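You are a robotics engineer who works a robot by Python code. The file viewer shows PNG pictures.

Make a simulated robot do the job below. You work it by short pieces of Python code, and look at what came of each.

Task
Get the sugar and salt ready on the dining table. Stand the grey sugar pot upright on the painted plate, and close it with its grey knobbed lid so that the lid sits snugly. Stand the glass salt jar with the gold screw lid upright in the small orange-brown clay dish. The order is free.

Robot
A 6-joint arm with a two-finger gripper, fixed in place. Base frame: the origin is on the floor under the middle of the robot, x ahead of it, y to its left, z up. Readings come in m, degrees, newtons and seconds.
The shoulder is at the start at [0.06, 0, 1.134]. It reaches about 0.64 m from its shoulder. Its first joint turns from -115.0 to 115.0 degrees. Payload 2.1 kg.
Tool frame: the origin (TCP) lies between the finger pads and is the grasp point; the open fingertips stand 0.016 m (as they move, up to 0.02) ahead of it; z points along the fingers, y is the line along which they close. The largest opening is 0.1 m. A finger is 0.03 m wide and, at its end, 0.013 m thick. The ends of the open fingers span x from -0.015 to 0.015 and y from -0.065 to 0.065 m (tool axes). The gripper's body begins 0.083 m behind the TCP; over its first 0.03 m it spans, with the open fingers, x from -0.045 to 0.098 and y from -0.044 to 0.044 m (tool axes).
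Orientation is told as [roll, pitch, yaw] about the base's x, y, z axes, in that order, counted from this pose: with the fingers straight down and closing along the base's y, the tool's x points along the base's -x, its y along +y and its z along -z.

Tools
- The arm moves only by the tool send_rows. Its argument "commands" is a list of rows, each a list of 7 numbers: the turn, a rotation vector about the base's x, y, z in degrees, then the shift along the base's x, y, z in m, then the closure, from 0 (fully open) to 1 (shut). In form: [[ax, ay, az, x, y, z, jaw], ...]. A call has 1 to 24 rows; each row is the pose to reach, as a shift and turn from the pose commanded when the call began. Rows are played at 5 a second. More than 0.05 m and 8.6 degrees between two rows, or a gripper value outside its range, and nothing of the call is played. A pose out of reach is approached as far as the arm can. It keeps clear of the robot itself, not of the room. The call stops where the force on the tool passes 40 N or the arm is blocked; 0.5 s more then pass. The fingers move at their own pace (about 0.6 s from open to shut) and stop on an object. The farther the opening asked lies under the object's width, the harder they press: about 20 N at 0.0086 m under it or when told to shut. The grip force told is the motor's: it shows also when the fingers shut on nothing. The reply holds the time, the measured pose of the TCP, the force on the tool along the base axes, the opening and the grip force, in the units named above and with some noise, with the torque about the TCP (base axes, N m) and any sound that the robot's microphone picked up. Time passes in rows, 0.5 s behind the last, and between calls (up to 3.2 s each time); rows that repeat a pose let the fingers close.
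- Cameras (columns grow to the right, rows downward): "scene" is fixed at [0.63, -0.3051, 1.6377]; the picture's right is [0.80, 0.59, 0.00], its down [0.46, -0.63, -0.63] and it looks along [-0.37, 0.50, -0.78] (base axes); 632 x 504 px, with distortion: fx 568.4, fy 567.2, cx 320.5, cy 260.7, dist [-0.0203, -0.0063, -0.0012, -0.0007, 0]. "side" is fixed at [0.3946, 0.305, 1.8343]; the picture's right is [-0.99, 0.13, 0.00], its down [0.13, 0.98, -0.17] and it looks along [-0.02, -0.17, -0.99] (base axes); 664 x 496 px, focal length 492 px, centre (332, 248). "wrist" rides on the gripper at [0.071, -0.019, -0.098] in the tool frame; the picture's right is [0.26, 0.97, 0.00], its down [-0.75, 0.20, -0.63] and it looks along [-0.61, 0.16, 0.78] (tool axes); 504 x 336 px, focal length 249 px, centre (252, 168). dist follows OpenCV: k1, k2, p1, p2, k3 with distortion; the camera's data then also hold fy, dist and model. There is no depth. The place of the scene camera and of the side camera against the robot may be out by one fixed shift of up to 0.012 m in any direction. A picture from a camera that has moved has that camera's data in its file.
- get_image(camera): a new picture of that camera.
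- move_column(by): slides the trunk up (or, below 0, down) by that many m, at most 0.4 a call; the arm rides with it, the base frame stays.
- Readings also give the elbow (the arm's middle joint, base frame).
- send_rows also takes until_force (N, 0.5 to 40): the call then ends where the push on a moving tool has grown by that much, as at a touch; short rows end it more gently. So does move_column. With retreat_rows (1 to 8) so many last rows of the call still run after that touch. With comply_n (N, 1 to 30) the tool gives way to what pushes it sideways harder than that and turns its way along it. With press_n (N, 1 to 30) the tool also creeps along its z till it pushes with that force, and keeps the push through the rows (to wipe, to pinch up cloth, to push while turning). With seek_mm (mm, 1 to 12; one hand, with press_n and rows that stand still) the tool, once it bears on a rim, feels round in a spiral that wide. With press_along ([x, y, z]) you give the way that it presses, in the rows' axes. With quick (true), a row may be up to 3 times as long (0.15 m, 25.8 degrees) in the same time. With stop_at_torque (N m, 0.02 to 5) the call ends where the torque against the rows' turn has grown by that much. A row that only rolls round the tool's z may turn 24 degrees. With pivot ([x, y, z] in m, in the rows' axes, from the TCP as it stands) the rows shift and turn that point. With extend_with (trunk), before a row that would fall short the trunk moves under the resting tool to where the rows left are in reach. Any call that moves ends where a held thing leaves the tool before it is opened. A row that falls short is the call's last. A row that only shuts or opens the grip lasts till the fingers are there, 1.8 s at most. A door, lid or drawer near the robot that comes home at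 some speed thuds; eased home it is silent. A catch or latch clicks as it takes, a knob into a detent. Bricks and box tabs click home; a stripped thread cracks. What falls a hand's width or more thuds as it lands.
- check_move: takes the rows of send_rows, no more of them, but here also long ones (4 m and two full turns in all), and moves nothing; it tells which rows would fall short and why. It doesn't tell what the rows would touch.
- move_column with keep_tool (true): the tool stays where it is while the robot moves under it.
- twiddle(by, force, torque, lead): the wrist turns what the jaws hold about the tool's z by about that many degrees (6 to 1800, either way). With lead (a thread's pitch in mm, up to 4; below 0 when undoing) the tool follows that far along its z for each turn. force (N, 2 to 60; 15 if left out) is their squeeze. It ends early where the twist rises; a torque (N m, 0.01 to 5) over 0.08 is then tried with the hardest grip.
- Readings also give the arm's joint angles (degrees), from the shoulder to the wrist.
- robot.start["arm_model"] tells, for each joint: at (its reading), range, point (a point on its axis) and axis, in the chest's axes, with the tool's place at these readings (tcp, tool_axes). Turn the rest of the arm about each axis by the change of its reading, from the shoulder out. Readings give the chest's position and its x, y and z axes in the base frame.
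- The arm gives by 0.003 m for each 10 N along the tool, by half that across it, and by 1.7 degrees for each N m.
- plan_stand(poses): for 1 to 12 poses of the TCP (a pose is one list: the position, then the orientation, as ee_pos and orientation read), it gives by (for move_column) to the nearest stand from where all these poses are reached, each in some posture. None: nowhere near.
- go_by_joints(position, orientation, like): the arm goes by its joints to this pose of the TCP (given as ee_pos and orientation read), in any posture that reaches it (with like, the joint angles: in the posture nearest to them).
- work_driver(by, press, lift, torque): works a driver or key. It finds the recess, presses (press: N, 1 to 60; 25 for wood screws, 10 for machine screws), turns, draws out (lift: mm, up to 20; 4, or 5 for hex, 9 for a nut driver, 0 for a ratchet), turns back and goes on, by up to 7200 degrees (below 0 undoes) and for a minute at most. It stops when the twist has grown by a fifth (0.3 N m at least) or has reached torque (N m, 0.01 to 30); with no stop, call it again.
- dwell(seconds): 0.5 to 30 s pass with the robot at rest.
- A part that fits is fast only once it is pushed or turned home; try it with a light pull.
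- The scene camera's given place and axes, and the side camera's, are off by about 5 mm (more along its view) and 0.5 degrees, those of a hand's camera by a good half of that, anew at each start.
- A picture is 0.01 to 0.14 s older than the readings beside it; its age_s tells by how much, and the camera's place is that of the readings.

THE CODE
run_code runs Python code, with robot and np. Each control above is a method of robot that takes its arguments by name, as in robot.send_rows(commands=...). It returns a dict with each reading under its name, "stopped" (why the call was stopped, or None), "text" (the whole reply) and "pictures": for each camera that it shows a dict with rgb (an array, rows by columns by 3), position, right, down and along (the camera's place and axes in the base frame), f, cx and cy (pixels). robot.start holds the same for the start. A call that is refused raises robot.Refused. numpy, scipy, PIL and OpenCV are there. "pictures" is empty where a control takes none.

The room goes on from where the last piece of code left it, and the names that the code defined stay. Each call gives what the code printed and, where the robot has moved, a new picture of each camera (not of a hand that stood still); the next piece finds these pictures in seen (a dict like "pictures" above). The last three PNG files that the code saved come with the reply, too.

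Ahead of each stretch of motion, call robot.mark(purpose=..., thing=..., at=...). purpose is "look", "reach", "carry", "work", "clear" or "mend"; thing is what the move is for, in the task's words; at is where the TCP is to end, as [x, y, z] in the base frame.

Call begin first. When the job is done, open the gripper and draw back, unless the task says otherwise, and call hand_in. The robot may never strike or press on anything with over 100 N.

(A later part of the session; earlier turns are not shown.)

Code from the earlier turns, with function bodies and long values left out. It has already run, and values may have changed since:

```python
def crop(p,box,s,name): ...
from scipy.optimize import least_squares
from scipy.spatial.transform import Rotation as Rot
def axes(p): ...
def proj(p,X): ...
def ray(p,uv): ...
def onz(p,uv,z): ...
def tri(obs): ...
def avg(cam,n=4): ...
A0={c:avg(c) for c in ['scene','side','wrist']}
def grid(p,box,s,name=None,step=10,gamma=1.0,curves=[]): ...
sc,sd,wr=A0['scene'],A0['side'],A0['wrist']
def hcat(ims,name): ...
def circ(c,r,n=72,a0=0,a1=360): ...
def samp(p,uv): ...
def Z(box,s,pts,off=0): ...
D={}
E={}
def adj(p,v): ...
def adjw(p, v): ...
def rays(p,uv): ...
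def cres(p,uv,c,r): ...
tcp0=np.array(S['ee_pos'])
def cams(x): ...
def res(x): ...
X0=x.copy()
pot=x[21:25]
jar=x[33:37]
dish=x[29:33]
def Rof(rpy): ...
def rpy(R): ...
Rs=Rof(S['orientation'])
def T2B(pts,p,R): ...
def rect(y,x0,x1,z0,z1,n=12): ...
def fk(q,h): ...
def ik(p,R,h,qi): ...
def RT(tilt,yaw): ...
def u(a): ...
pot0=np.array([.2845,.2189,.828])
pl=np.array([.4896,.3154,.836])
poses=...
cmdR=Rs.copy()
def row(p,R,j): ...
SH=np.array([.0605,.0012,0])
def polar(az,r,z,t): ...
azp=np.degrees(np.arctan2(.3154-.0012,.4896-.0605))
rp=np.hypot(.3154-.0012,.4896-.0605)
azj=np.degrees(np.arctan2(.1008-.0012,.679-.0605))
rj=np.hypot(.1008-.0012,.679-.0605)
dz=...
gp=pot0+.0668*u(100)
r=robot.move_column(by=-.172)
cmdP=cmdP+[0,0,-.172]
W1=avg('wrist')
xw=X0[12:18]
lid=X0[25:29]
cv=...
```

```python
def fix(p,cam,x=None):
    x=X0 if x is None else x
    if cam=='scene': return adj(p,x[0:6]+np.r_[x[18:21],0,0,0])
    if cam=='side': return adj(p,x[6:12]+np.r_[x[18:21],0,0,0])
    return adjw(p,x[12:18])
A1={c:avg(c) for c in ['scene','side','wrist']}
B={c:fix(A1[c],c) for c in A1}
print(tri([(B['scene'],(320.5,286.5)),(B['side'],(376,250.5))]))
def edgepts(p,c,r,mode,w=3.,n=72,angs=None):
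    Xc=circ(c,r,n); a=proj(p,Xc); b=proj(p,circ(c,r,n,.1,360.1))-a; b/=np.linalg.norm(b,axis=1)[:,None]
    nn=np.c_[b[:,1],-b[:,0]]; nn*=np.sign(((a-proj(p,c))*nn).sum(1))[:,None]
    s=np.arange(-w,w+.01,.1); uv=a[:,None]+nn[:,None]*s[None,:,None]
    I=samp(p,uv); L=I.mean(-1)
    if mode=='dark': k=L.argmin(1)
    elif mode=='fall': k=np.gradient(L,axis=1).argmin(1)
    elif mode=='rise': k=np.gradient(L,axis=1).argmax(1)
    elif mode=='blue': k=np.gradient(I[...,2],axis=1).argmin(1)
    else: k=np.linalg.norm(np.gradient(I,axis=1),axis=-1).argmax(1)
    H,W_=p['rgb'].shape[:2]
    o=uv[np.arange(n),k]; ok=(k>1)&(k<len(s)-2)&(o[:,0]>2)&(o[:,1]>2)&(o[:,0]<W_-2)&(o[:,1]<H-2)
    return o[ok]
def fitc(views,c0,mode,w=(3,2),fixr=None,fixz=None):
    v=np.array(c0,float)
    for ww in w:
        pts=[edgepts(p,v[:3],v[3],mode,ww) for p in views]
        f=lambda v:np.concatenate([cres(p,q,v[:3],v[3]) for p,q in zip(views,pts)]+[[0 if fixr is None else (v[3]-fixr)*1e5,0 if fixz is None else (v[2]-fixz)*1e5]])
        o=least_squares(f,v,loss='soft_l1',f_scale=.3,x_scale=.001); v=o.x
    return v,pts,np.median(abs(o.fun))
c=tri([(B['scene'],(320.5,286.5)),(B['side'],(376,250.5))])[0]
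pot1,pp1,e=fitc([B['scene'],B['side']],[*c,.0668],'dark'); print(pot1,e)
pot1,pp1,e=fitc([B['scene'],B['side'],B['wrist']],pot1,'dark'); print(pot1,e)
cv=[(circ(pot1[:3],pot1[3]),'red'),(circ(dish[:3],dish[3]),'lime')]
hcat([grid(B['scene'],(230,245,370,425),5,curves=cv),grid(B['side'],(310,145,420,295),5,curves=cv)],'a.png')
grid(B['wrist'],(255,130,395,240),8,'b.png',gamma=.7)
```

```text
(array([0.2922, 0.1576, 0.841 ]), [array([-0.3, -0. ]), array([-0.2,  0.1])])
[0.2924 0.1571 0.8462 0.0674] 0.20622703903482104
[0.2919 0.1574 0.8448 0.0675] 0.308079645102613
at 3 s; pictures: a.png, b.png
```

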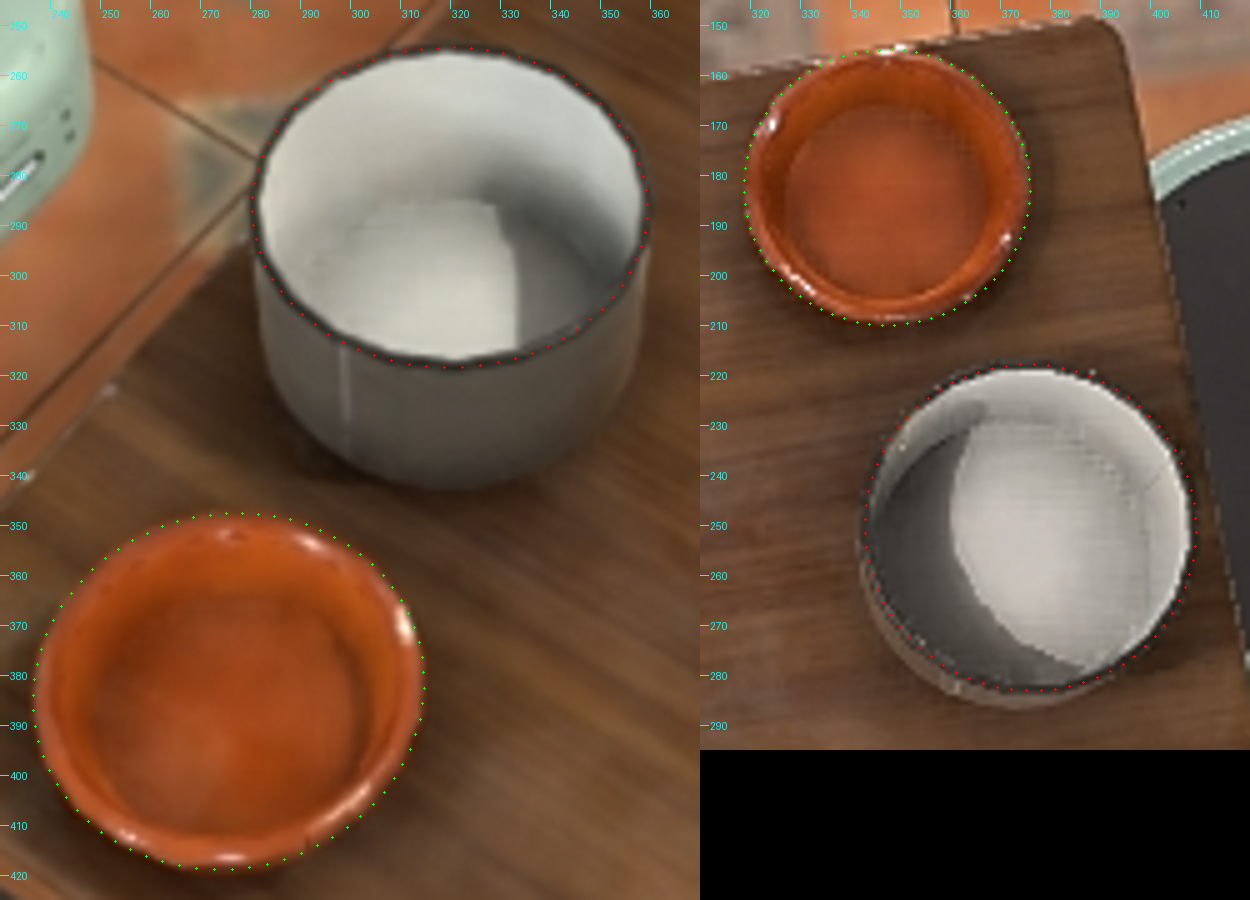

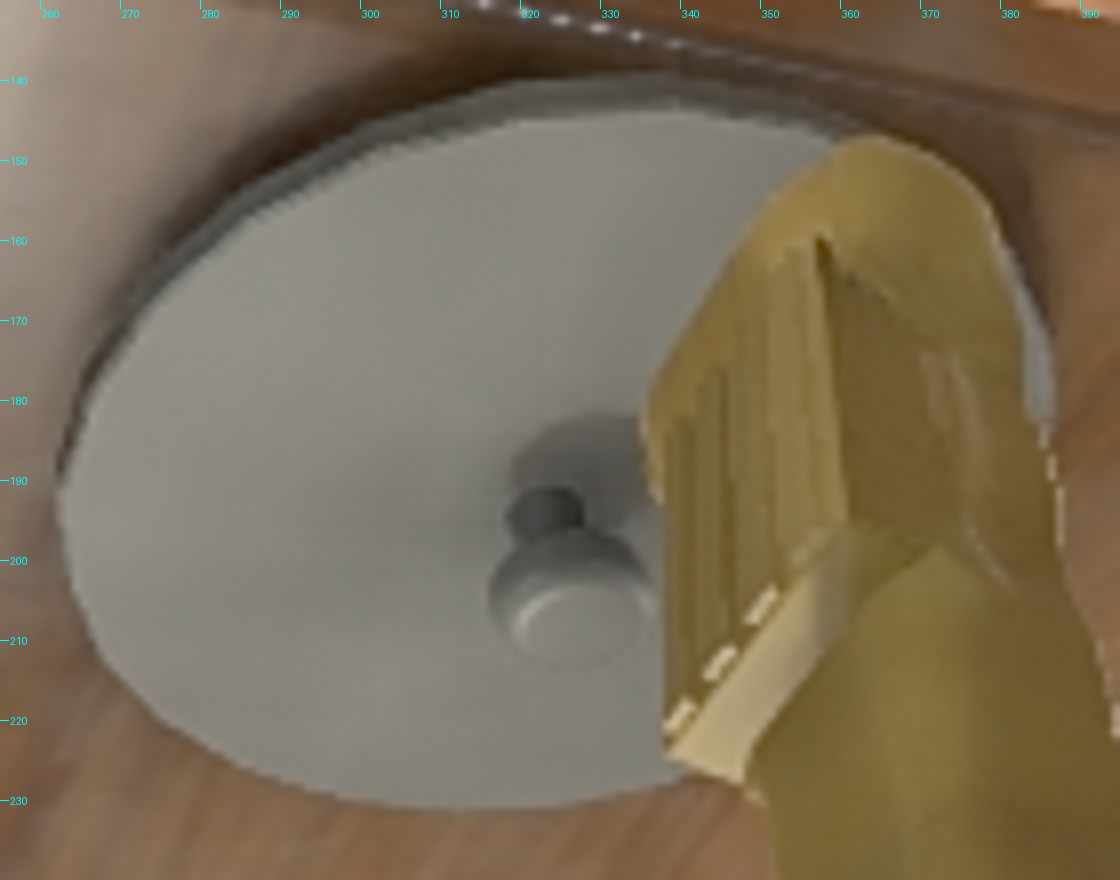

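```python
from scipy.interpolate import PchipInterpolator
cmdJ=0.
def state(): 
    e=rpy(cmdR); return np.r_[cmdP,e,cmdJ]
def wp(p,tilt,yaw,j,roll=0): return np.r_[p,roll,-tilt,yaw,j]
def ease(n,a=.3):
    t=(np.arange(n)+.5)/n; v=np.minimum(1,np.minimum(t,1-t)/a); return np.cumsum(v)/v.sum()
def path(W,n,a=.3):
    W=np.array([state()]+list(W)); d=np.diff(W,axis=0)
    L=np.r_[0,np.cumsum(np.sqrt((d[:,:3]**2).sum(1)+((d[:,3:6]*.003)**2).sum(1)+(d[:,6]*.02)**2)+1e-9)]
    return PchipInterpolator(L/L[-1],W)(ease(n,a))
def rows(V): return [row(v[:3],Rof(v[3:6]),np.clip(v[6],0,1)) for v in V]
def chk(V): return robot.check_move(commands=rows(V))['text']
def go(V,**kw):
    global cmdP,cmdR,cmdJ,last
    t=chk(V)
    if 'every row' not in t: print('NOT SENT',t); return None
    last=r=robot.send_rows(commands=rows(V),**kw); print(r['text'])
    if r['stopped']: cmdP=np.array(r['ee_pos']); cmdR=Rof(r['orientation'])
    else: cmdP=np.array(V[-1][:3]); cmdR=Rof(V[-1][3:6])
    cmdJ=float(V[-1][6]); print('cmd',cmdP,rpy(cmdR)); return r
gp=np.r_[pot1[:2],.828]+.067*u(90)
print(chk([wp(gp+[-.01,0,.055],30,0,.55),wp(gp,30,0,.55),wp(gp+[0,0,.05],30,0,1),wp(pl+.067*u(147)+[0,0,.04],30,57,1),wp(pl+.067*u(147),30,57,1)]))
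robot.mark(purpose='reach',thing='grey sugar pot',at=gp.tolist())
r=go(path([wp(gp+[-.01,0,.055],30,0,.55)],9))
A2={c:avg(c) for c in ['scene','side','wrist']}
B={c:fix(A2[c],c) for c in A2}
cv=[(circ(pot1[:3],pot1[3]),'red'),(circ(lid[:3],lid[3]),'red'),(circ(X0[37:40],X0[40],18,np.degrees(X0[41]),np.degrees(X0[41])+360),'red'),(circ(jar[:3],jar[3]),'red')]
cv+=[(T2B(rect(s*r['finger_gap']/2,-.012,.012,-.016,.016),cmdP,cmdR),'lime') for s in (-1,1)]
grid(B['wrist'],(0,0,504,336),3,'a.png',step=20,curves=cv)
```

```text
every row is in reach
time_s: 5.1
ee_pos: [0.2806, 0.2243, 0.8837]
orientation: [0.0, -30.1, 0.1]
ft_force: [-0.2, 0.1, -0.2]
wrist_torque: [0.01, 0.0, 0.0]
finger_gap: 0.0439
grip_force: 0.0
joint angles: [-63.8, 10.8, 0.0, 116.1, -38.8, 45.9, 89.6]
elbow: [0.0891, 0.0592, 1.1709]
joints allow a turn about the tool's z of: [80.0, -260.0]
trunk travel left (down, up): [-0.597, 0.393]
chest position: [-0.0001, 0.0004, 0.9621]
chest axes: [[1.0, 0.0, 0.0], [0.0, 1.0, -0.0002], [0.0, 0.0002, 1.0]]
cmd [0.2819 0.2244 0.883 ] [  0. -30.   0.]
at 5 s; pictures: scene, wrist, side, a.png
```

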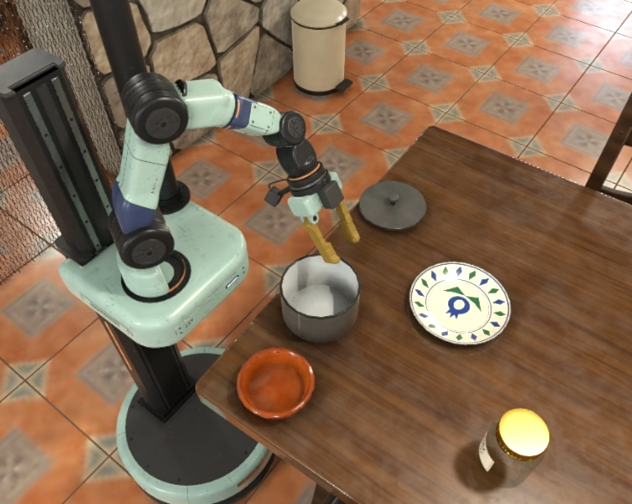

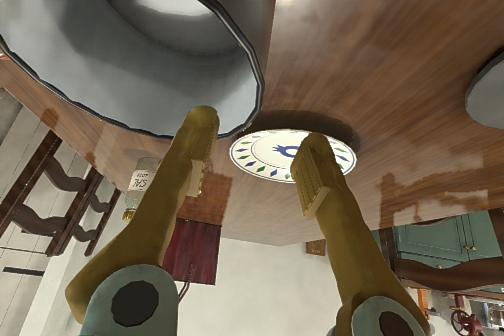

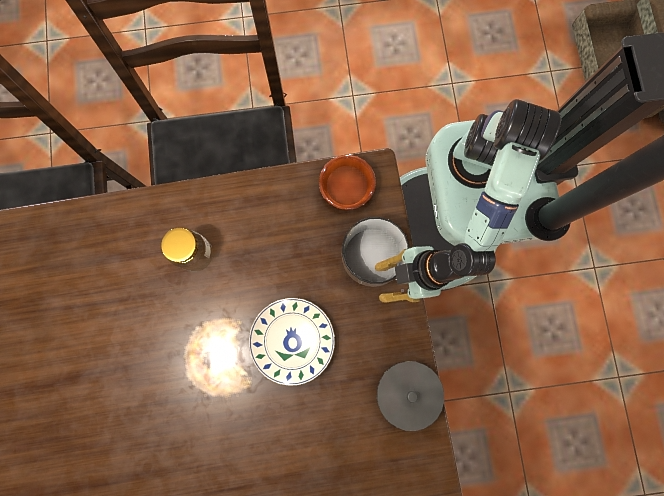

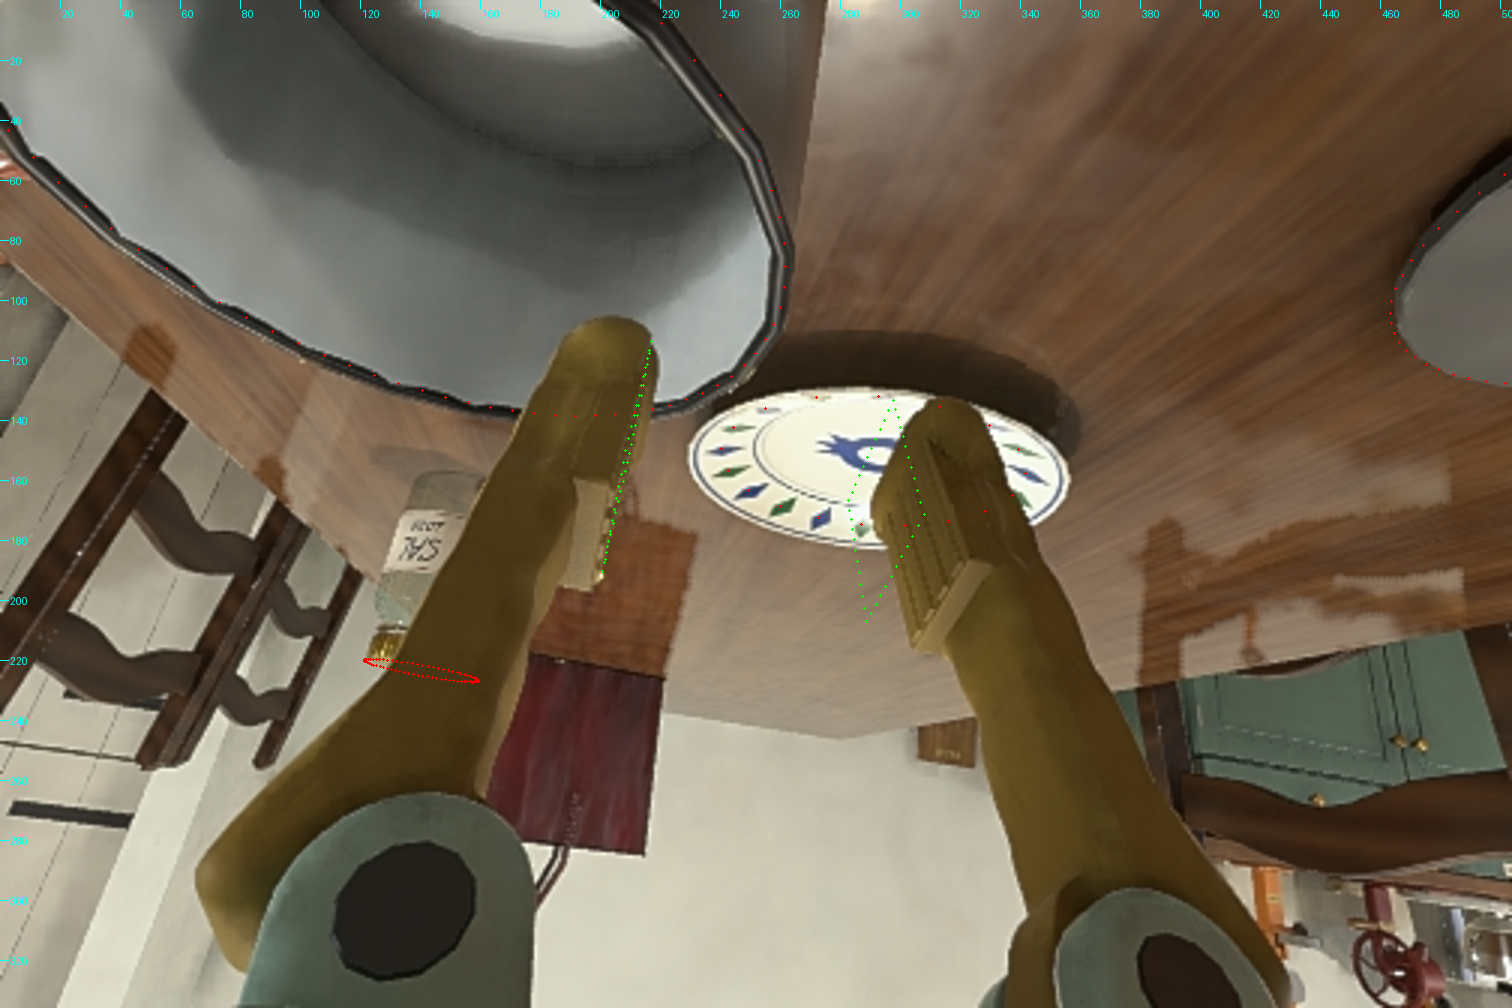

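```python
hcat([grid(A2['wrist'],(170,95,230,205),10,gamma=.6),grid(A2['wrist'],(280,120,350,230),10,gamma=.6)],'a.png')
hcat([grid(A2['scene'],(280,180,370,275),9,gamma=.7),grid(A2['side'],(365,245,430,315),9,gamma=.7)],'b.png')
pot2,pp2,e=fitc([B['scene'],B['side']],pot1,'dark'); print(pot2,e)
```

```text
[0.2924 0.157  0.8462 0.0672] 0.24156254247037262
at 5 s; pictures: a.png, b.png
```

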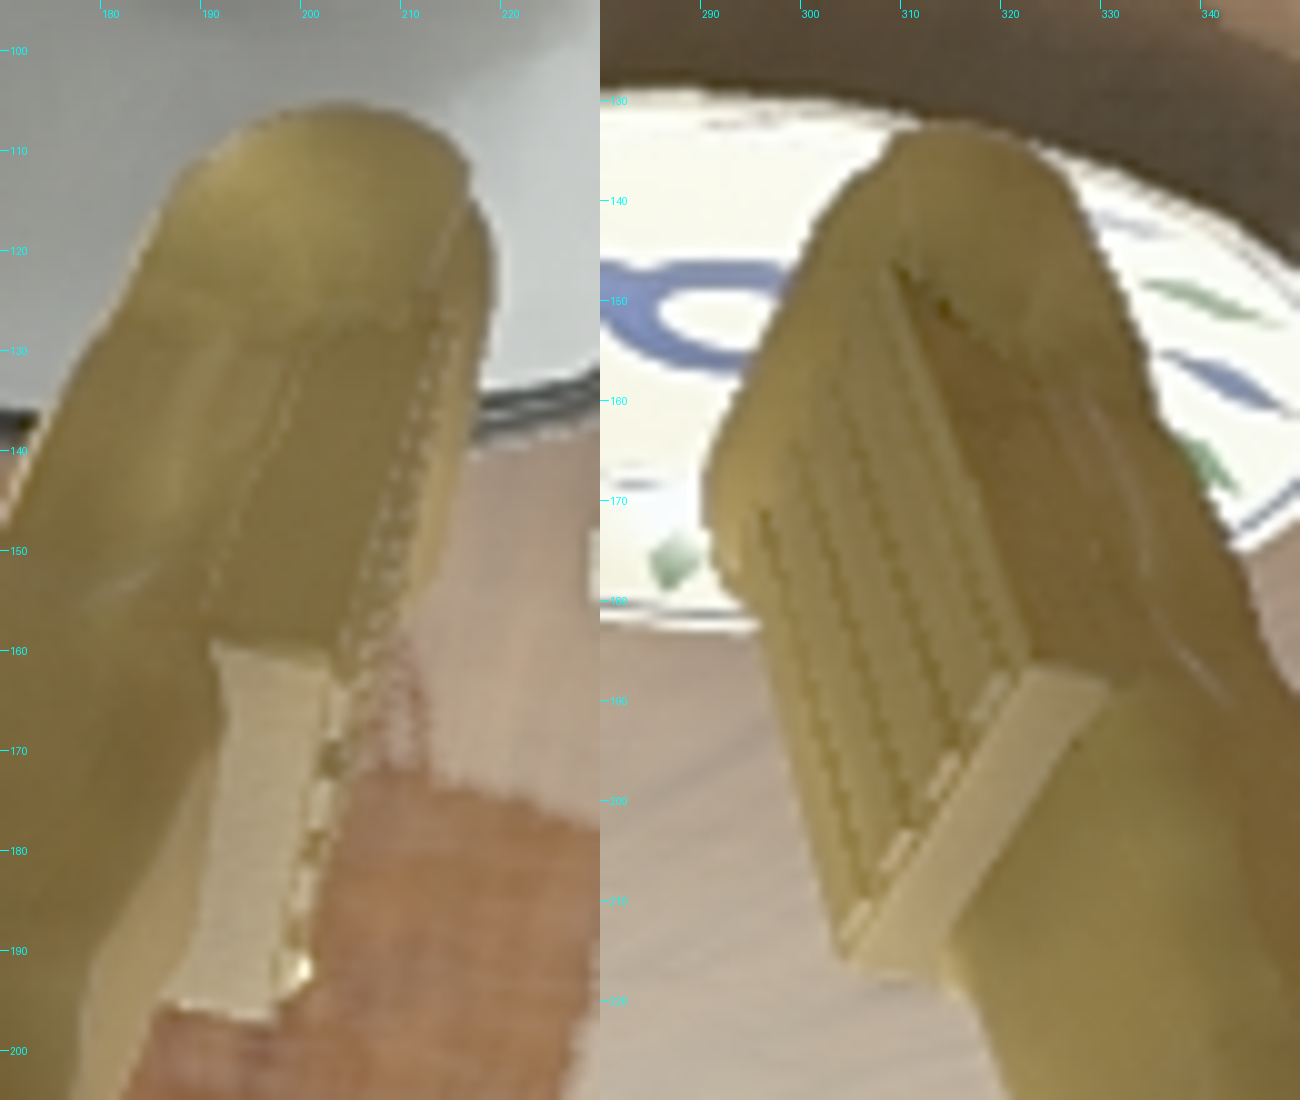

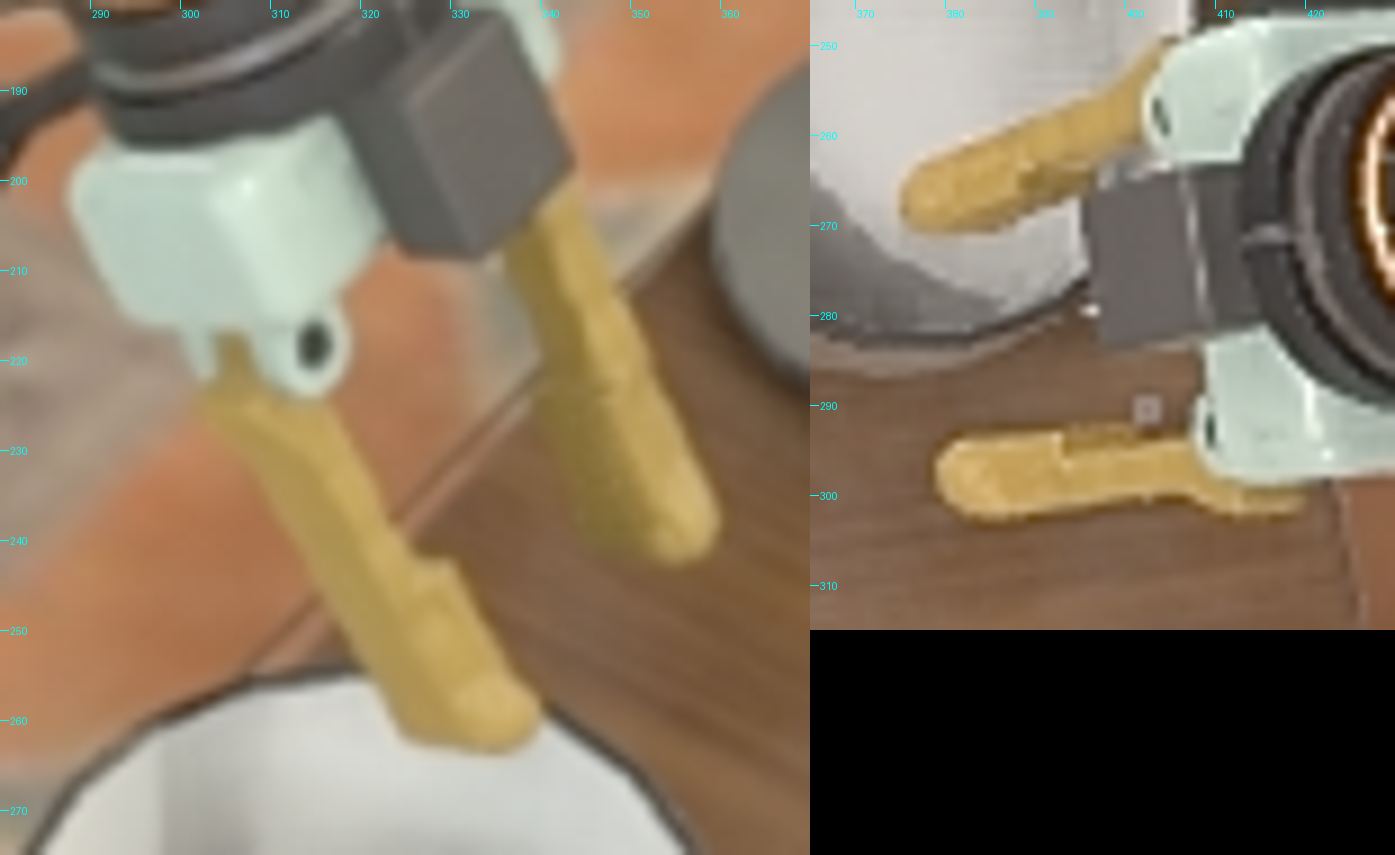

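```python
# wrist camera in the tool frame
def intool(p,P_,R_):
    q=dict(p); q['position']=R_.T@(p['position']-P_)
    for k in ('right','down','along'): q[k]=R_.T@p[k]
    return q
for p,P_,R_ in [(A0['wrist'],tcp0,Rs),(A1['wrist'],np.array([0.1546,0.346,0.8802]),Rs),(A2['wrist'],np.array(r['ee_pos']),Rof(r['orientation']))]:
    q=intool(p,P_,R_); print(q['position'],axes(q).ravel())
WT=dict(q); WT['position']=np.array([.071,-.019,-.098])
c15,s15=np.cos(np.radians(15)),np.sin(np.radians(15)); tt=np.radians(39.1)
WT['right']=np.array([s15,c15,0]); WT['along']=np.array([-c15*np.sin(tt),s15*np.sin(tt),np.cos(tt)]); WT['down']=np.cross(WT['along'],WT['right']); print(axes(WT).ravel())
# (state, side, xsign, which, uv)
FO=[(0,1,1,0,(361,195.3)),(0,1,-1,0,(338,224.7)),(0,1,1,1,(357.5,159.5)),(0,-1,1,0,(156.3,152.3)),(0,-1,-1,0,(155.5,190.7)),(0,-1,1,1,(155.7,113)),
    (1,1,1,0,(323,186.2)),(1,1,-1,0,(303.8,215.8)),(1,1,1,1,(309.5,146)),(1,-1,1,0,(202.7,161.3)),(1,-1,-1,0,(197,197)),(1,-1,1,1,(213.7,123.5))]
def fpt(g,st,sd_,xs,w):
    py,pz,da,hw,y0,z0,y1,z1=g; y,z=((y0,z0),(y1,z1))[w]; a=da*st
    y,z=py+(y-py)*np.cos(a)-(z-pz)*np.sin(a),pz+(y-py)*np.sin(a)+(z-pz)*np.cos(a)
    return np.array([xs*hw,sd_*y,z])
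def fres(v,g):
    c=adjw(WT,v); r=[proj(c,fpt(g[:8],*o[:4]))[0]-o[4] for o in FO]
    r+=[(proj(c,[g[8],-g[0],g[1]])[0]-(135.5,304.2))/2,(proj(c,[g[8],g[0],g[1]])[0]-(395.5,326.5))/3]
    return np.concatenate(r)/.5
sg=np.r_[[.002]*3,[np.radians(.2)]*3]
o=least_squares(lambda v:np.r_[fres(v[:6],v[6:]),v[:6]/sg],np.r_[np.zeros(6),.033,-.07,.33,.012,.048,-.016,.052,.008,.01],x_scale=.01)
print(o.x[:3],np.degrees(o.x[3:6]),o.x[6:],np.sqrt(np.mean(o.fun**2)))
G=o.x[6:]
for st in (0,1,1.7,1.8): print(st,fpt(G[:8],st,1,1,0),fpt(G[:8],st,1,1,1))
```

```text
[ 0.0718 -0.0195 -0.0982] [ 0.2581  0.9662  0.0019 -0.7496  0.2015 -0.6306 -0.6096  0.1613  0.7762]
[ 0.0718 -0.0184 -0.097 ] [ 0.2566  0.9665  0.0017 -0.7489  0.2    -0.6317 -0.6109  0.1608  0.7753]
[ 0.0721 -0.0189 -0.0984] [ 0.2583  0.9661  0.0013 -0.7501  0.2015 -0.6299 -0.6088  0.1617  0.7766]
[ 0.2588  0.9659  0.     -0.7496  0.2009 -0.6307 -0.6092  0.1632  0.776 ]
[-0.0026  0.0001  0.0001] [-0.0706 -0.0895 -0.0737] [ 0.0307 -0.0757  0.3224  0.01    0.0415 -0.0242  0.05    0.0031  0.0118] 0.8761368660316042
0 [ 0.01    0.0415 -0.0242] [0.01   0.05   0.0031]
1 [ 0.01    0.0246 -0.0235] [0.01   0.024  0.0052]
1.7 [ 0.01    0.0131 -0.0261] [0.01   0.0061 0.0017]
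1.8 [ 0.01    0.0115 -0.0267] [0.01   0.0036 0.0008]
at 5 s; pictures: none, as the robot has not moved
```

```python
Rx=lambda a:Rot.from_euler('x',a,degrees=True).as_matrix()
def wR(p,R,j): return np.r_[p,rpy(R),j]
Rg=RT(30,0)@Rx(7); print(rpy(Rg),Rg[:,2])
pc=np.array([.2922,.1560,.846])
gp=np.array([pc[0]-.0035,pc[1]+.0668+.001,.819])
robot.mark(purpose='reach',thing='grey sugar pot',at=gp.tolist())
V=list(path([wR(gp,Rg,.62)],7))+[wR(gp,Rg,1)]
r=go(V)
grid(seen['wrist'] if r is None else r['pictures']['wrist'],(0,0,504,336),2,'a.png',step=20)
```

```text
[ -7. -30.   0.] [ 0.4963 -0.1219 -0.8596]
time_s: 7.8
ee_pos: [0.2878, 0.2242, 0.8163]
orientation: [-6.8, -30.1, 0.1]
ft_force: [0.8, -0.2, 0.1]
wrist_torque: [-0.02, 0.0, 0.06]
finger_gap: 0.0047
grip_force: 18.3
joint angles: [-64.6, 26.6, 0.0, 113.8, -47.1, 43.1, 102.6]
elbow: [0.1143, 0.1125, 1.1462]
joints allow a turn about the tool's z of: [70.0, -270.0]
trunk travel left (down, up): [-0.597, 0.393]
chest position: [-0.0, 0.0005, 0.9621]
chest axes: [[1.0, 0.0, -0.0001], [0.0, 1.0, -0.0003], [0.0001, 0.0003, 1.0]]
cmd [0.2887 0.2238 0.819 ] [ -7. -30.   0.]
Traceback (most recent call last):
  File "code17", line 10, in <module>
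    grid(seen['wrist'] if r is None else r['pictures']['wrist'],(0,0,504,336),2,'a.png',step=20)
                                         ~~~~~~~~~~~~~^^^^^^^^^
KeyError: 'wrist'
at 8 s; pictures: scene, wrist, side
```

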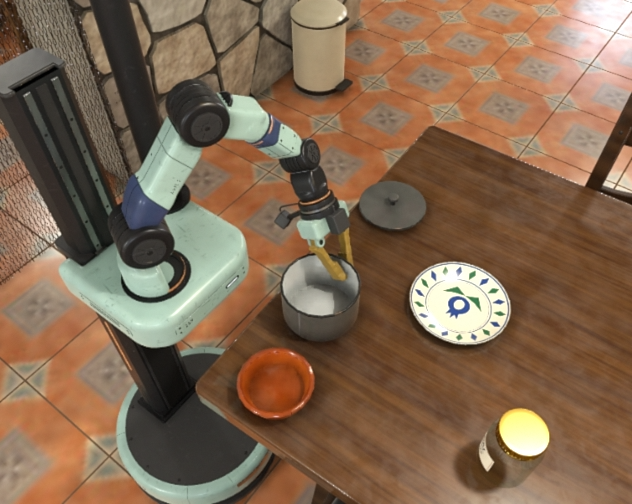

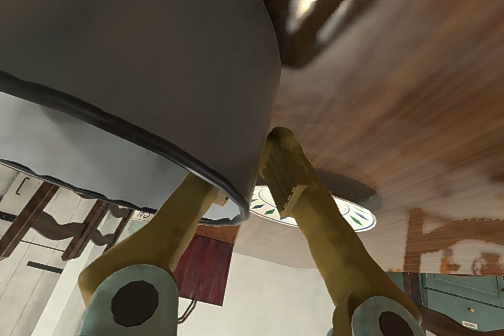

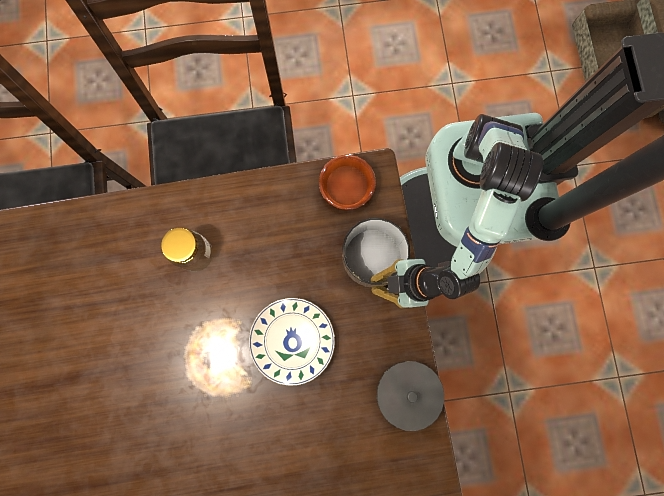

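```python
robot.mark(purpose='carry',thing='grey sugar pot',at=(pl+.067*u(147)+[0,0,-.01]).tolist())
r=go(path([wR(gp+[0,0,.025],Rg,1),wR(gp+[.012,.009,.05],Rot.from_euler('z',4,degrees=True).as_matrix()@Rg,1)],6))
def avg(cam,n=4):
    L=[robot.get_image(camera=cam)['pictures'][cam] for _ in range(n)]
    p=dict(L[-1])
    for k in ('rgb','position','right','down','along'): p[k]=np.mean([l[k] for l in L],0)
    if cam=='wrist': print('cam sd',np.std([l['position'] for l in L],0))
    return p
def snap():
    A={c:avg(c) for c in ['scene','side','wrist']}; return A,{c:fix(A[c],c) for c in A}
def toolfrom(p):
    R=axes(p).T@axes(WT); return p['position']-R@np.array([.0718,-.019,-.098]),R
A3,B=snap(); a,b=toolfrom(A3['wrist']); print(a,rpy(b))
def circ3(c,r,tx,ty,n=72,a0=0,a1=360):
    return circ([0,0,0],r,n,a0,a1)@Rot.from_rotvec([tx,ty,0]).as_matrix().T+c
pcn=cmdP+Rot.from_euler('z',4,degrees=True).apply(pc-gp)
cv=[(circ(pcn,.067),'red')]
hcat([grid(B['scene'],(270,205,390,345),6,curves=cv),grid(B['side'],(325,210,430,320),6,curves=cv)],'a.png')
grid(B['wrist'],(0,0,504,336),2,'b.png',step=20,curves=cv)
```

```text
time_s: 9.4
ee_pos: [0.2995, 0.2314, 0.8682]
orientation: [-6.5, -30.0, 3.7]
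ft_force: [0.5, 0.4, -5.6]
wrist_torque: [0.28, 0.01, 0.01]
finger_gap: 0.0062
grip_force: 19.9
joint angles: [-62.7, 19.9, 0.0, 107.7, -39.7, 49.4, 86.5]
elbow: [0.1081, 0.0929, 1.1592]
joints allow a turn about the tool's z of: [80.0, -260.0]
trunk travel left (down, up): [-0.597, 0.393]
chest position: [0.0003, 0.0007, 0.9621]
chest axes: [[1.0, 0.0, -0.0004], [0.0, 1.0, -0.0005], [0.0004, 0.0005, 1.0]]
cmd [0.3007 0.2328 0.869 ] [ -7. -30.   4.]
cam sd [0. 0. 0.]
[0.3007 0.2319 0.8686] [ -6.3852 -29.8134   3.618 ]
at 9 s; pictures: scene, wrist, side, a.png, b.png
```

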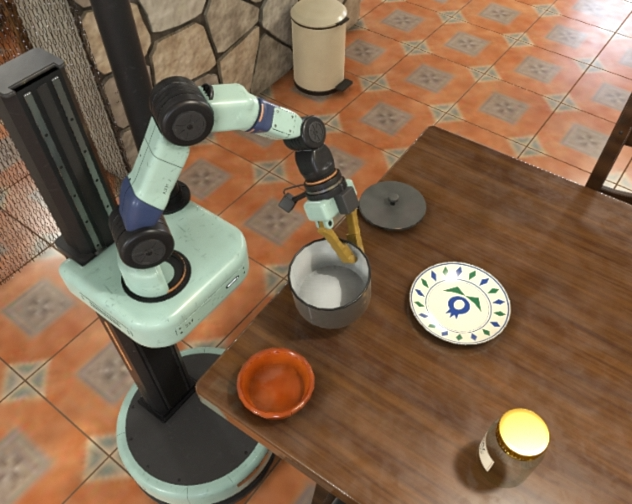

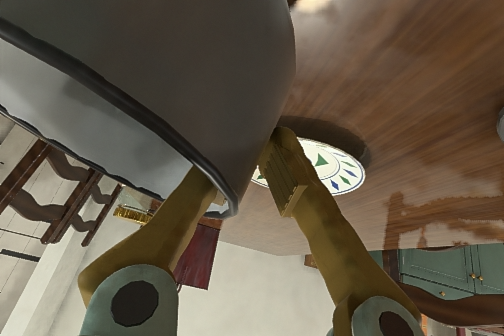

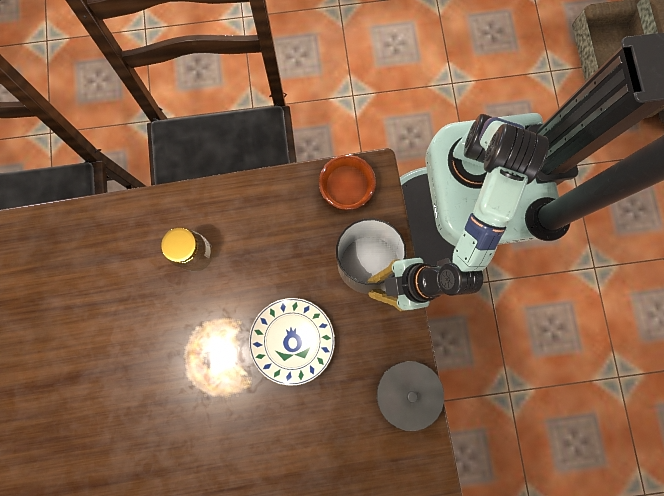

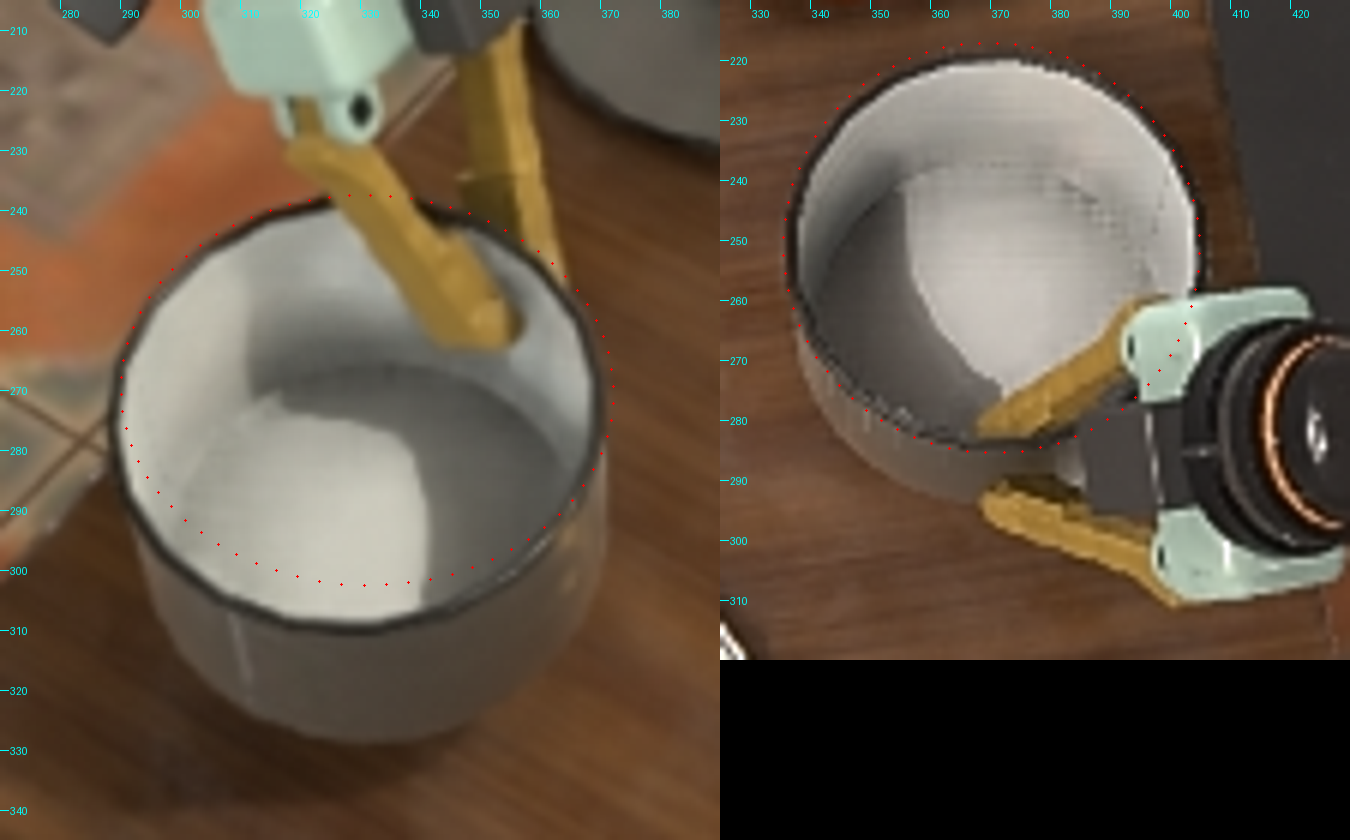

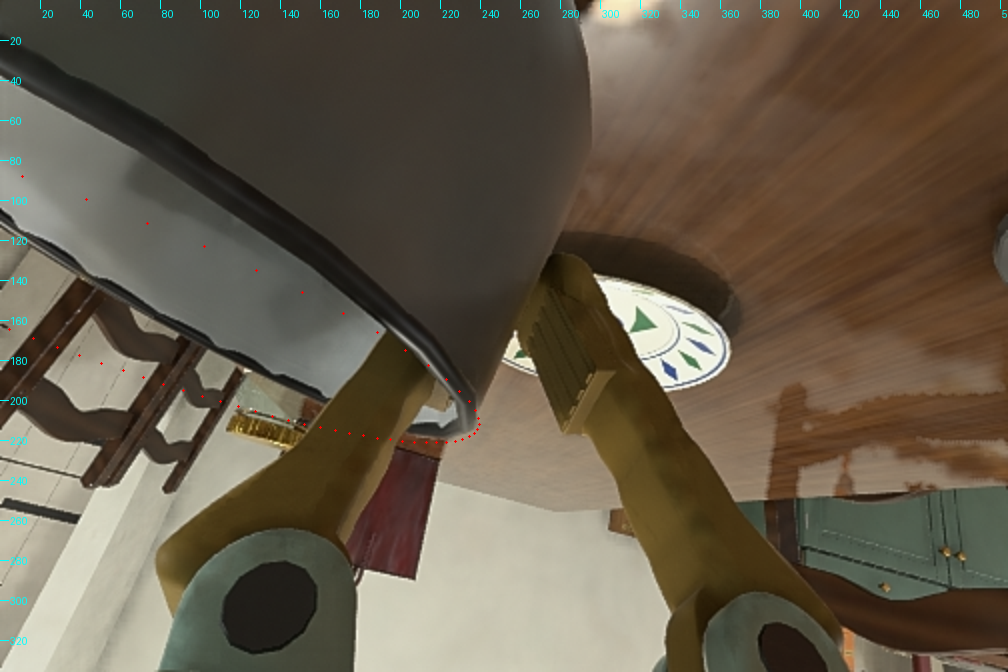

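```python
def edge3(p,v,mode,w=3.,n=72):
    a=proj(p,circ3(v[:3],*v[3:6],n)); b=proj(p,circ3(v[:3],*v[3:6],n,.1,360.1))-a; b/=np.linalg.norm(b,axis=1)[:,None]
    nn=np.c_[b[:,1],-b[:,0]]; nn*=np.sign(((a-proj(p,v[:3]))*nn).sum(1))[:,None]
    s=np.arange(-w,w+.01,.1); uv=a[:,None]+nn[:,None]*s[None,:,None]
    I=samp(p,uv); L=I.mean(-1)
    k={'dark':lambda:L.argmin(1),'fall':lambda:np.gradient(L,axis=1).argmin(1),'rise':lambda:np.gradient(L,axis=1).argmax(1),'blue':lambda:np.gradient(I[...,2],axis=1).argmin(1),'any':lambda:np.linalg.norm(np.gradient(I,axis=1),axis=-1).argmax(1)}[mode]()
    H,W_=p['rgb'].shape[:2]; o=uv[np.arange(n),k]; ok=(k>1)&(k<len(s)-2)&(o[:,0]>2)&(o[:,1]>2)&(o[:,0]<W_-2)&(o[:,1]<H-2)
    return o[ok]
def cres3(p,uv,v):
    a=proj(p,circ3(v[:3],*v[3:6],720)); k=((uv[:,None]-a[None])**2).sum(-1).argmin(1)
    b=a[(k+1)%720]-a[k-1]; b/=np.linalg.norm(b,axis=1)[:,None]; w=uv-a[k]; return w[:,0]*b[:,1]-w[:,1]*b[:,0]
def fit3(views,v,mode,w=(3,2,1.5),extra=[],rfix=None):
    v=np.array(v,float)
    for ww in w:
        pts=[edge3(p,v,mode,ww) for p in views]
        f=lambda v:np.concatenate([cres3(p,q,v) for p,q in zip(views,pts)]+[cres3(p,q,v)*k for p,q,k in extra]+[[0 if rfix is None else (v[3]-rfix)*1e4]])
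        o=least_squares(f,v,loss='soft_l1',f_scale=.3,x_scale=[.001]*4+[.02]*2); v=o.x
    print(v[:4],np.degrees(v[4:]),np.median(abs(o.fun))); return v
wpts=np.array([(0,42),(100,100),(200,167),(300,238),(390,312),(450,378),(470,415),(440,432),(300,386),(200,341),(100,287),(5,222)])/2
v=fit3([B['scene'],B['side']],[*(pcn+[0,-.003,-.01]),.067,.15,0],'dark')
v=fit3([B['scene'],B['side']],v,'dark',extra=[(B['wrist'],wpts,.25)]); hang=v.copy()
# refined bundle: diamonds by centroid in all wrist views, plus finger symmetry
def cent(p,uv,rad):
    for _ in range(4):
        g=np.stack(np.meshgrid(np.arange(-rad[0],rad[0]+.1,.25),np.arange(-rad[1],rad[1]+.1,.25)),-1)
        L=samp(p,uv+g)[...,0]; w=np.clip(np.percentile(L,85)*.8-L,0,None)*(((g/rad)**2).sum(-1)<=1)
        uv=uv+(g*w[...,None]).sum((0,1))/w.sum()
    return uv
def dia(pl): 
    t=pl[4]-np.arange(18)*np.radians(20); return np.c_[pl[0]+pl[3]*np.cos(t),pl[1]+pl[3]*np.sin(t),np.full(18,pl[2])]
for A in (A1,A2):
    p=fix(A['wrist'],'wrist'); q=proj(p,dia(X0[37:42]))
    print([(i,tuple(q[i].round(0)),tuple((cent(p,q[i],np.array([5.,3.5]))-q[i]).round(1))) for i in range(18)].__repr__().replace('np.float64',''))
```

```text
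[0.3062 0.1634 0.8838 0.0671] [9.7146 2.0815] 0.2026164183021585
[0.3058 0.1635 0.8836 0.0672] [9.9992 0.7861] 0.20109586305238214
code19:28: RuntimeWarning: invalid value encountered in divide
  uv=uv+(g*w[...,None]).sum((0,1))/w.sum()
[(0, ((133.0), (274.0)), ((nan), (nan))), (1, ((134.0), (266.0)), ((-8.0), (-0.1))), (2, ((140.0), (258.0)), ((-1.3), (1.6))), (3, ((152.0), (253.0)), ((-0.2), (-0.0))), (4, ((168.0), (251.0)), ((0.0), (-5.6))), (5, ((186.0), (252.0)), ((2.3), (-5.2))), (6, ((203.0), (257.0)), ((4.1), (-4.6))), (7, ((216.0), (263.0)), ((5.2), (-4.3))), (8, ((223.0), (271.0)), ((-0.5), (-0.3))), (9, ((225.0), (279.0)), ((0.0), (0.0))), (10, ((222.0), (286.0)), ((-0.0), (0.1))), (11, ((214.0), (292.0)), ((-0.1), (0.1))), (12, ((203.0), (296.0)), ((-0.0), (0.2))), (13, ((190.0), (297.0)), ((-0.0), (0.4))), (14, ((175.0), (296.0)), ((nan), (nan))), (15, ((161.0), (293.0)), ((-6.7), (0.9))), (16, ((148.0), (288.0)), ((1.5), (-1.3))), (17, ((139.0), (282.0)), ((0.3), (2.0)))]
[(0, ((241.0), (150.0)), ((0.7), (0.7))), (1, ((245.0), (142.0)), ((1.1), (0.6))), (2, ((255.0), (136.0)), ((0.4), (0.7))), (3, ((272.0), (132.0)), ((-0.6), (-5.4))), (4, ((293.0), (132.0)), ((1.2), (-5.2))), (5, ((313.0), (135.0)), ((0.3), (-5.7))), (6, ((330.0), (142.0)), ((-4.7), (0.8))), (7, ((339.0), (150.0)), ((0.8), (0.2))), (8, ((342.0), (158.0)), ((1.2), (0.4))), (9, ((338.0), (165.0)), ((-1.7), (0.6))), (10, ((328.0), (170.0)), ((nan), (nan))), (11, ((316.0), (174.0)), ((3.9), (-4.6))), (12, ((302.0), (175.0)), ((1.4), (0.4))), (13, ((287.0), (175.0)), ((2.1), (1.8))), (14, ((273.0), (173.0)), ((0.8), (0.7))), (15, ((260.0), (169.0)), ((0.9), (0.6))), (16, ((250.0), (163.0)), ((0.7), (0.7))), (17, ((243.0), (157.0)), ((0.8), (0.6)))]
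at 9 s; pictures: none, as the robot has not moved
```

```python
WV=[A0['wrist'],A1['wrist'],A2['wrist']]
DO=[(0,i,D['wr'][i]) for i in range(18)]
for k,idx in ((1,[8,9,10,11,12,13]),(2,[0,1,8,14,15,16,17])):
    p=fix(WV[k],'wrist'); q=proj(p,dia(X0[37:42]))
    DO+=[(k,i,cent(p,q[i],np.array([5.,3.5]))) for i in idx]
EO=[(n,{'sc':'sc','sd':'sd','wr':0}[c],uv,.6) for (n,c),uv in E.items()]
EO+=[('pot1','sc',pp1[0][::4],.6),('pot1','sd',pp1[1][::5],.6)]
EO+=[('pot1',2,np.array([(640,10),(712,98),(754,158),(781,256),(774,326),(738,376),(672,408),(490,412),(400,392),(305,352),(215,305),(120,240),(30,160)])/3,1.3)]
EO+=[('pot1',1,Z((0,100),3,[(3,207),(80,250),(150,305),(200,358),(219,395),(215,430),(195,460),(150,480),(80,485),(10,478)]),1.)]
EO+=[('lid',1,Z((255,130),8,[(60,500),(90,415),(160,305),(260,212),(390,152),(520,118),(670,108),(800,128),(100,660),(170,722),(290,785),(450,808),(600,800)]),.7)]
on=['pot','lid','dish','jar','pot1']
y0=np.r_[X0[:21],X0[21:37],pot1,X0[37:42],G,np.zeros(18)]
def res2(x):
    Cc={'sc':fix(sc,'scene',x),'sd':fix(sd,'side',x)}
    nu=x[55:].reshape(-1,6)
    for k,p in enumerate(WV): Cc[k]=adj(fix(p,'wrist',x),nu[k])
    sg=np.r_[[.004]*3,[np.radians(.35)]*3]
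    r=[x[0:6]/sg,x[6:12]/sg,x[12:18]/(sg*.5),x[18:21]/.005,(nu/np.r_[[.0005]*3,[np.radians(.1)]*3]).ravel(),fres(x[12:18],x[46:55]),[(x[23]-x[39])/.0002]]
    for n,c,uv,s in EO:
        i=21+4*on.index(n); r.append(cres(Cc[c],uv,x[i:i+3],x[i+3])/s)
    X=dia(x[41:46])
    for c in ('sc','sd'): r.append((proj(Cc[c],X)-D[c]).ravel()/.5)
    for k,i,uv in DO: r.append((proj(Cc[k],X[i])[0]-uv)/.5)
    return np.concatenate(r)
o=least_squares(res2,y0,x_scale=.01); x=o.x; sdv=np.sqrt(np.diag(np.linalg.inv(o.jac.T@o.jac)))
print(np.sqrt(np.mean(o.fun**2)))
for i in (0,6,12): print(x[i:i+3],np.degrees(x[i+3:i+6]))
for i,n in enumerate(on): print(n,x[21+4*i:25+4*i],sdv[21+4*i:25+4*i])
print('plate',x[41:46],sdv[41:46]); X1=x.copy()
Xold=X0.copy(); X0[:21]=X1[:21]
B={c:fix(A3[c],c) for c in A3}; C={'sc':fix(sc,'scene'),'sd':fix(sd,'side'),'wr':fix(wr,'wrist')}
hang=fit3([B['scene'],B['side']],hang,'dark',extra=[(B['wrist'],wpts,.25)])
print('eye',tri([(C['sc'],(459.2,304.6)),(C['sd'],(292.7,342.9)),(C['wr'],(200.3,196.1))]))
print('ring',fitc([C['sc'],C['sd'],C['wr']],[*x[41:43],.767,.06],'dark',w=(2,1.5))[0])
print('outer',fitc([C['sc'],C['sd'],C['wr']],[*x[41:43],.783,.092],'fall',w=(2,1.5))[0])
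print('plate now',np.mean([cent(B['side'],q,np.array([4.5,4.5]))-q for q in D['sd']],0))
P1=x[37:41]
cv=[(circ([*P1[:2],z],rr),col) for z,rr,col in ((.757,.06,'red'),(.767,.0675,'lime'),(.765,.058,'cyan'))]
grid(fix(A1['wrist'],'wrist'),(0,80,140,280),5,'a.png',gamma=.5,curves=cv)
grid(fix(A2['wrist'],'wrist'),(0,0,300,150),4,'b.png',gamma=.7,curves=cv)
```

```text
0.5009613093054881
[-0.0017 -0.0004 -0.0042] [-0.2753 -0.1973 -0.0717]
[0.0033 0.0023 0.002 ] [-0.0605 -0.1723 -0.1954]
[-0.0027 -0.0005 -0.0004] [ 0.0256 -0.0539 -0.1107]
pot [0.2845 0.217  0.8464 0.0667] [0.0014 0.0008 0.0018 0.0003]
lid [0.2589 0.4567 0.773  0.0699] [0.0015 0.0009 0.0021 0.0003]
dish [ 0.3262 -0.0109  0.792   0.0629] [0.0017 0.0014 0.0022 0.0003]
jar [0.6784 0.0993 0.8848 0.034 ] [0.0022 0.0014 0.0021 0.0002]
pot1 [0.2922 0.1551 0.8463 0.0671] [0.0015 0.0009 0.0017 0.0003]
plate [ 0.489   0.3133  0.7758  0.0732 -1.4296] [0.0017 0.0009 0.002  0.0003 0.0026]
[0.3058 0.1614 0.8837 0.0671] [10.0688  0.9139] 0.20388806786267666
eye (array([0.489 , 0.3172, 0.7654]), [array([-0.2,  0.2]), array([ 0. , -0.2]), array([0.3, 0.2])])
ring [0.4892 0.3132 0.7695 0.059 ]
outer [0.4892 0.3131 0.7826 0.0904]
plate now [-0.006   0.0907]
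at 9 s; pictures: a.png, b.png
```

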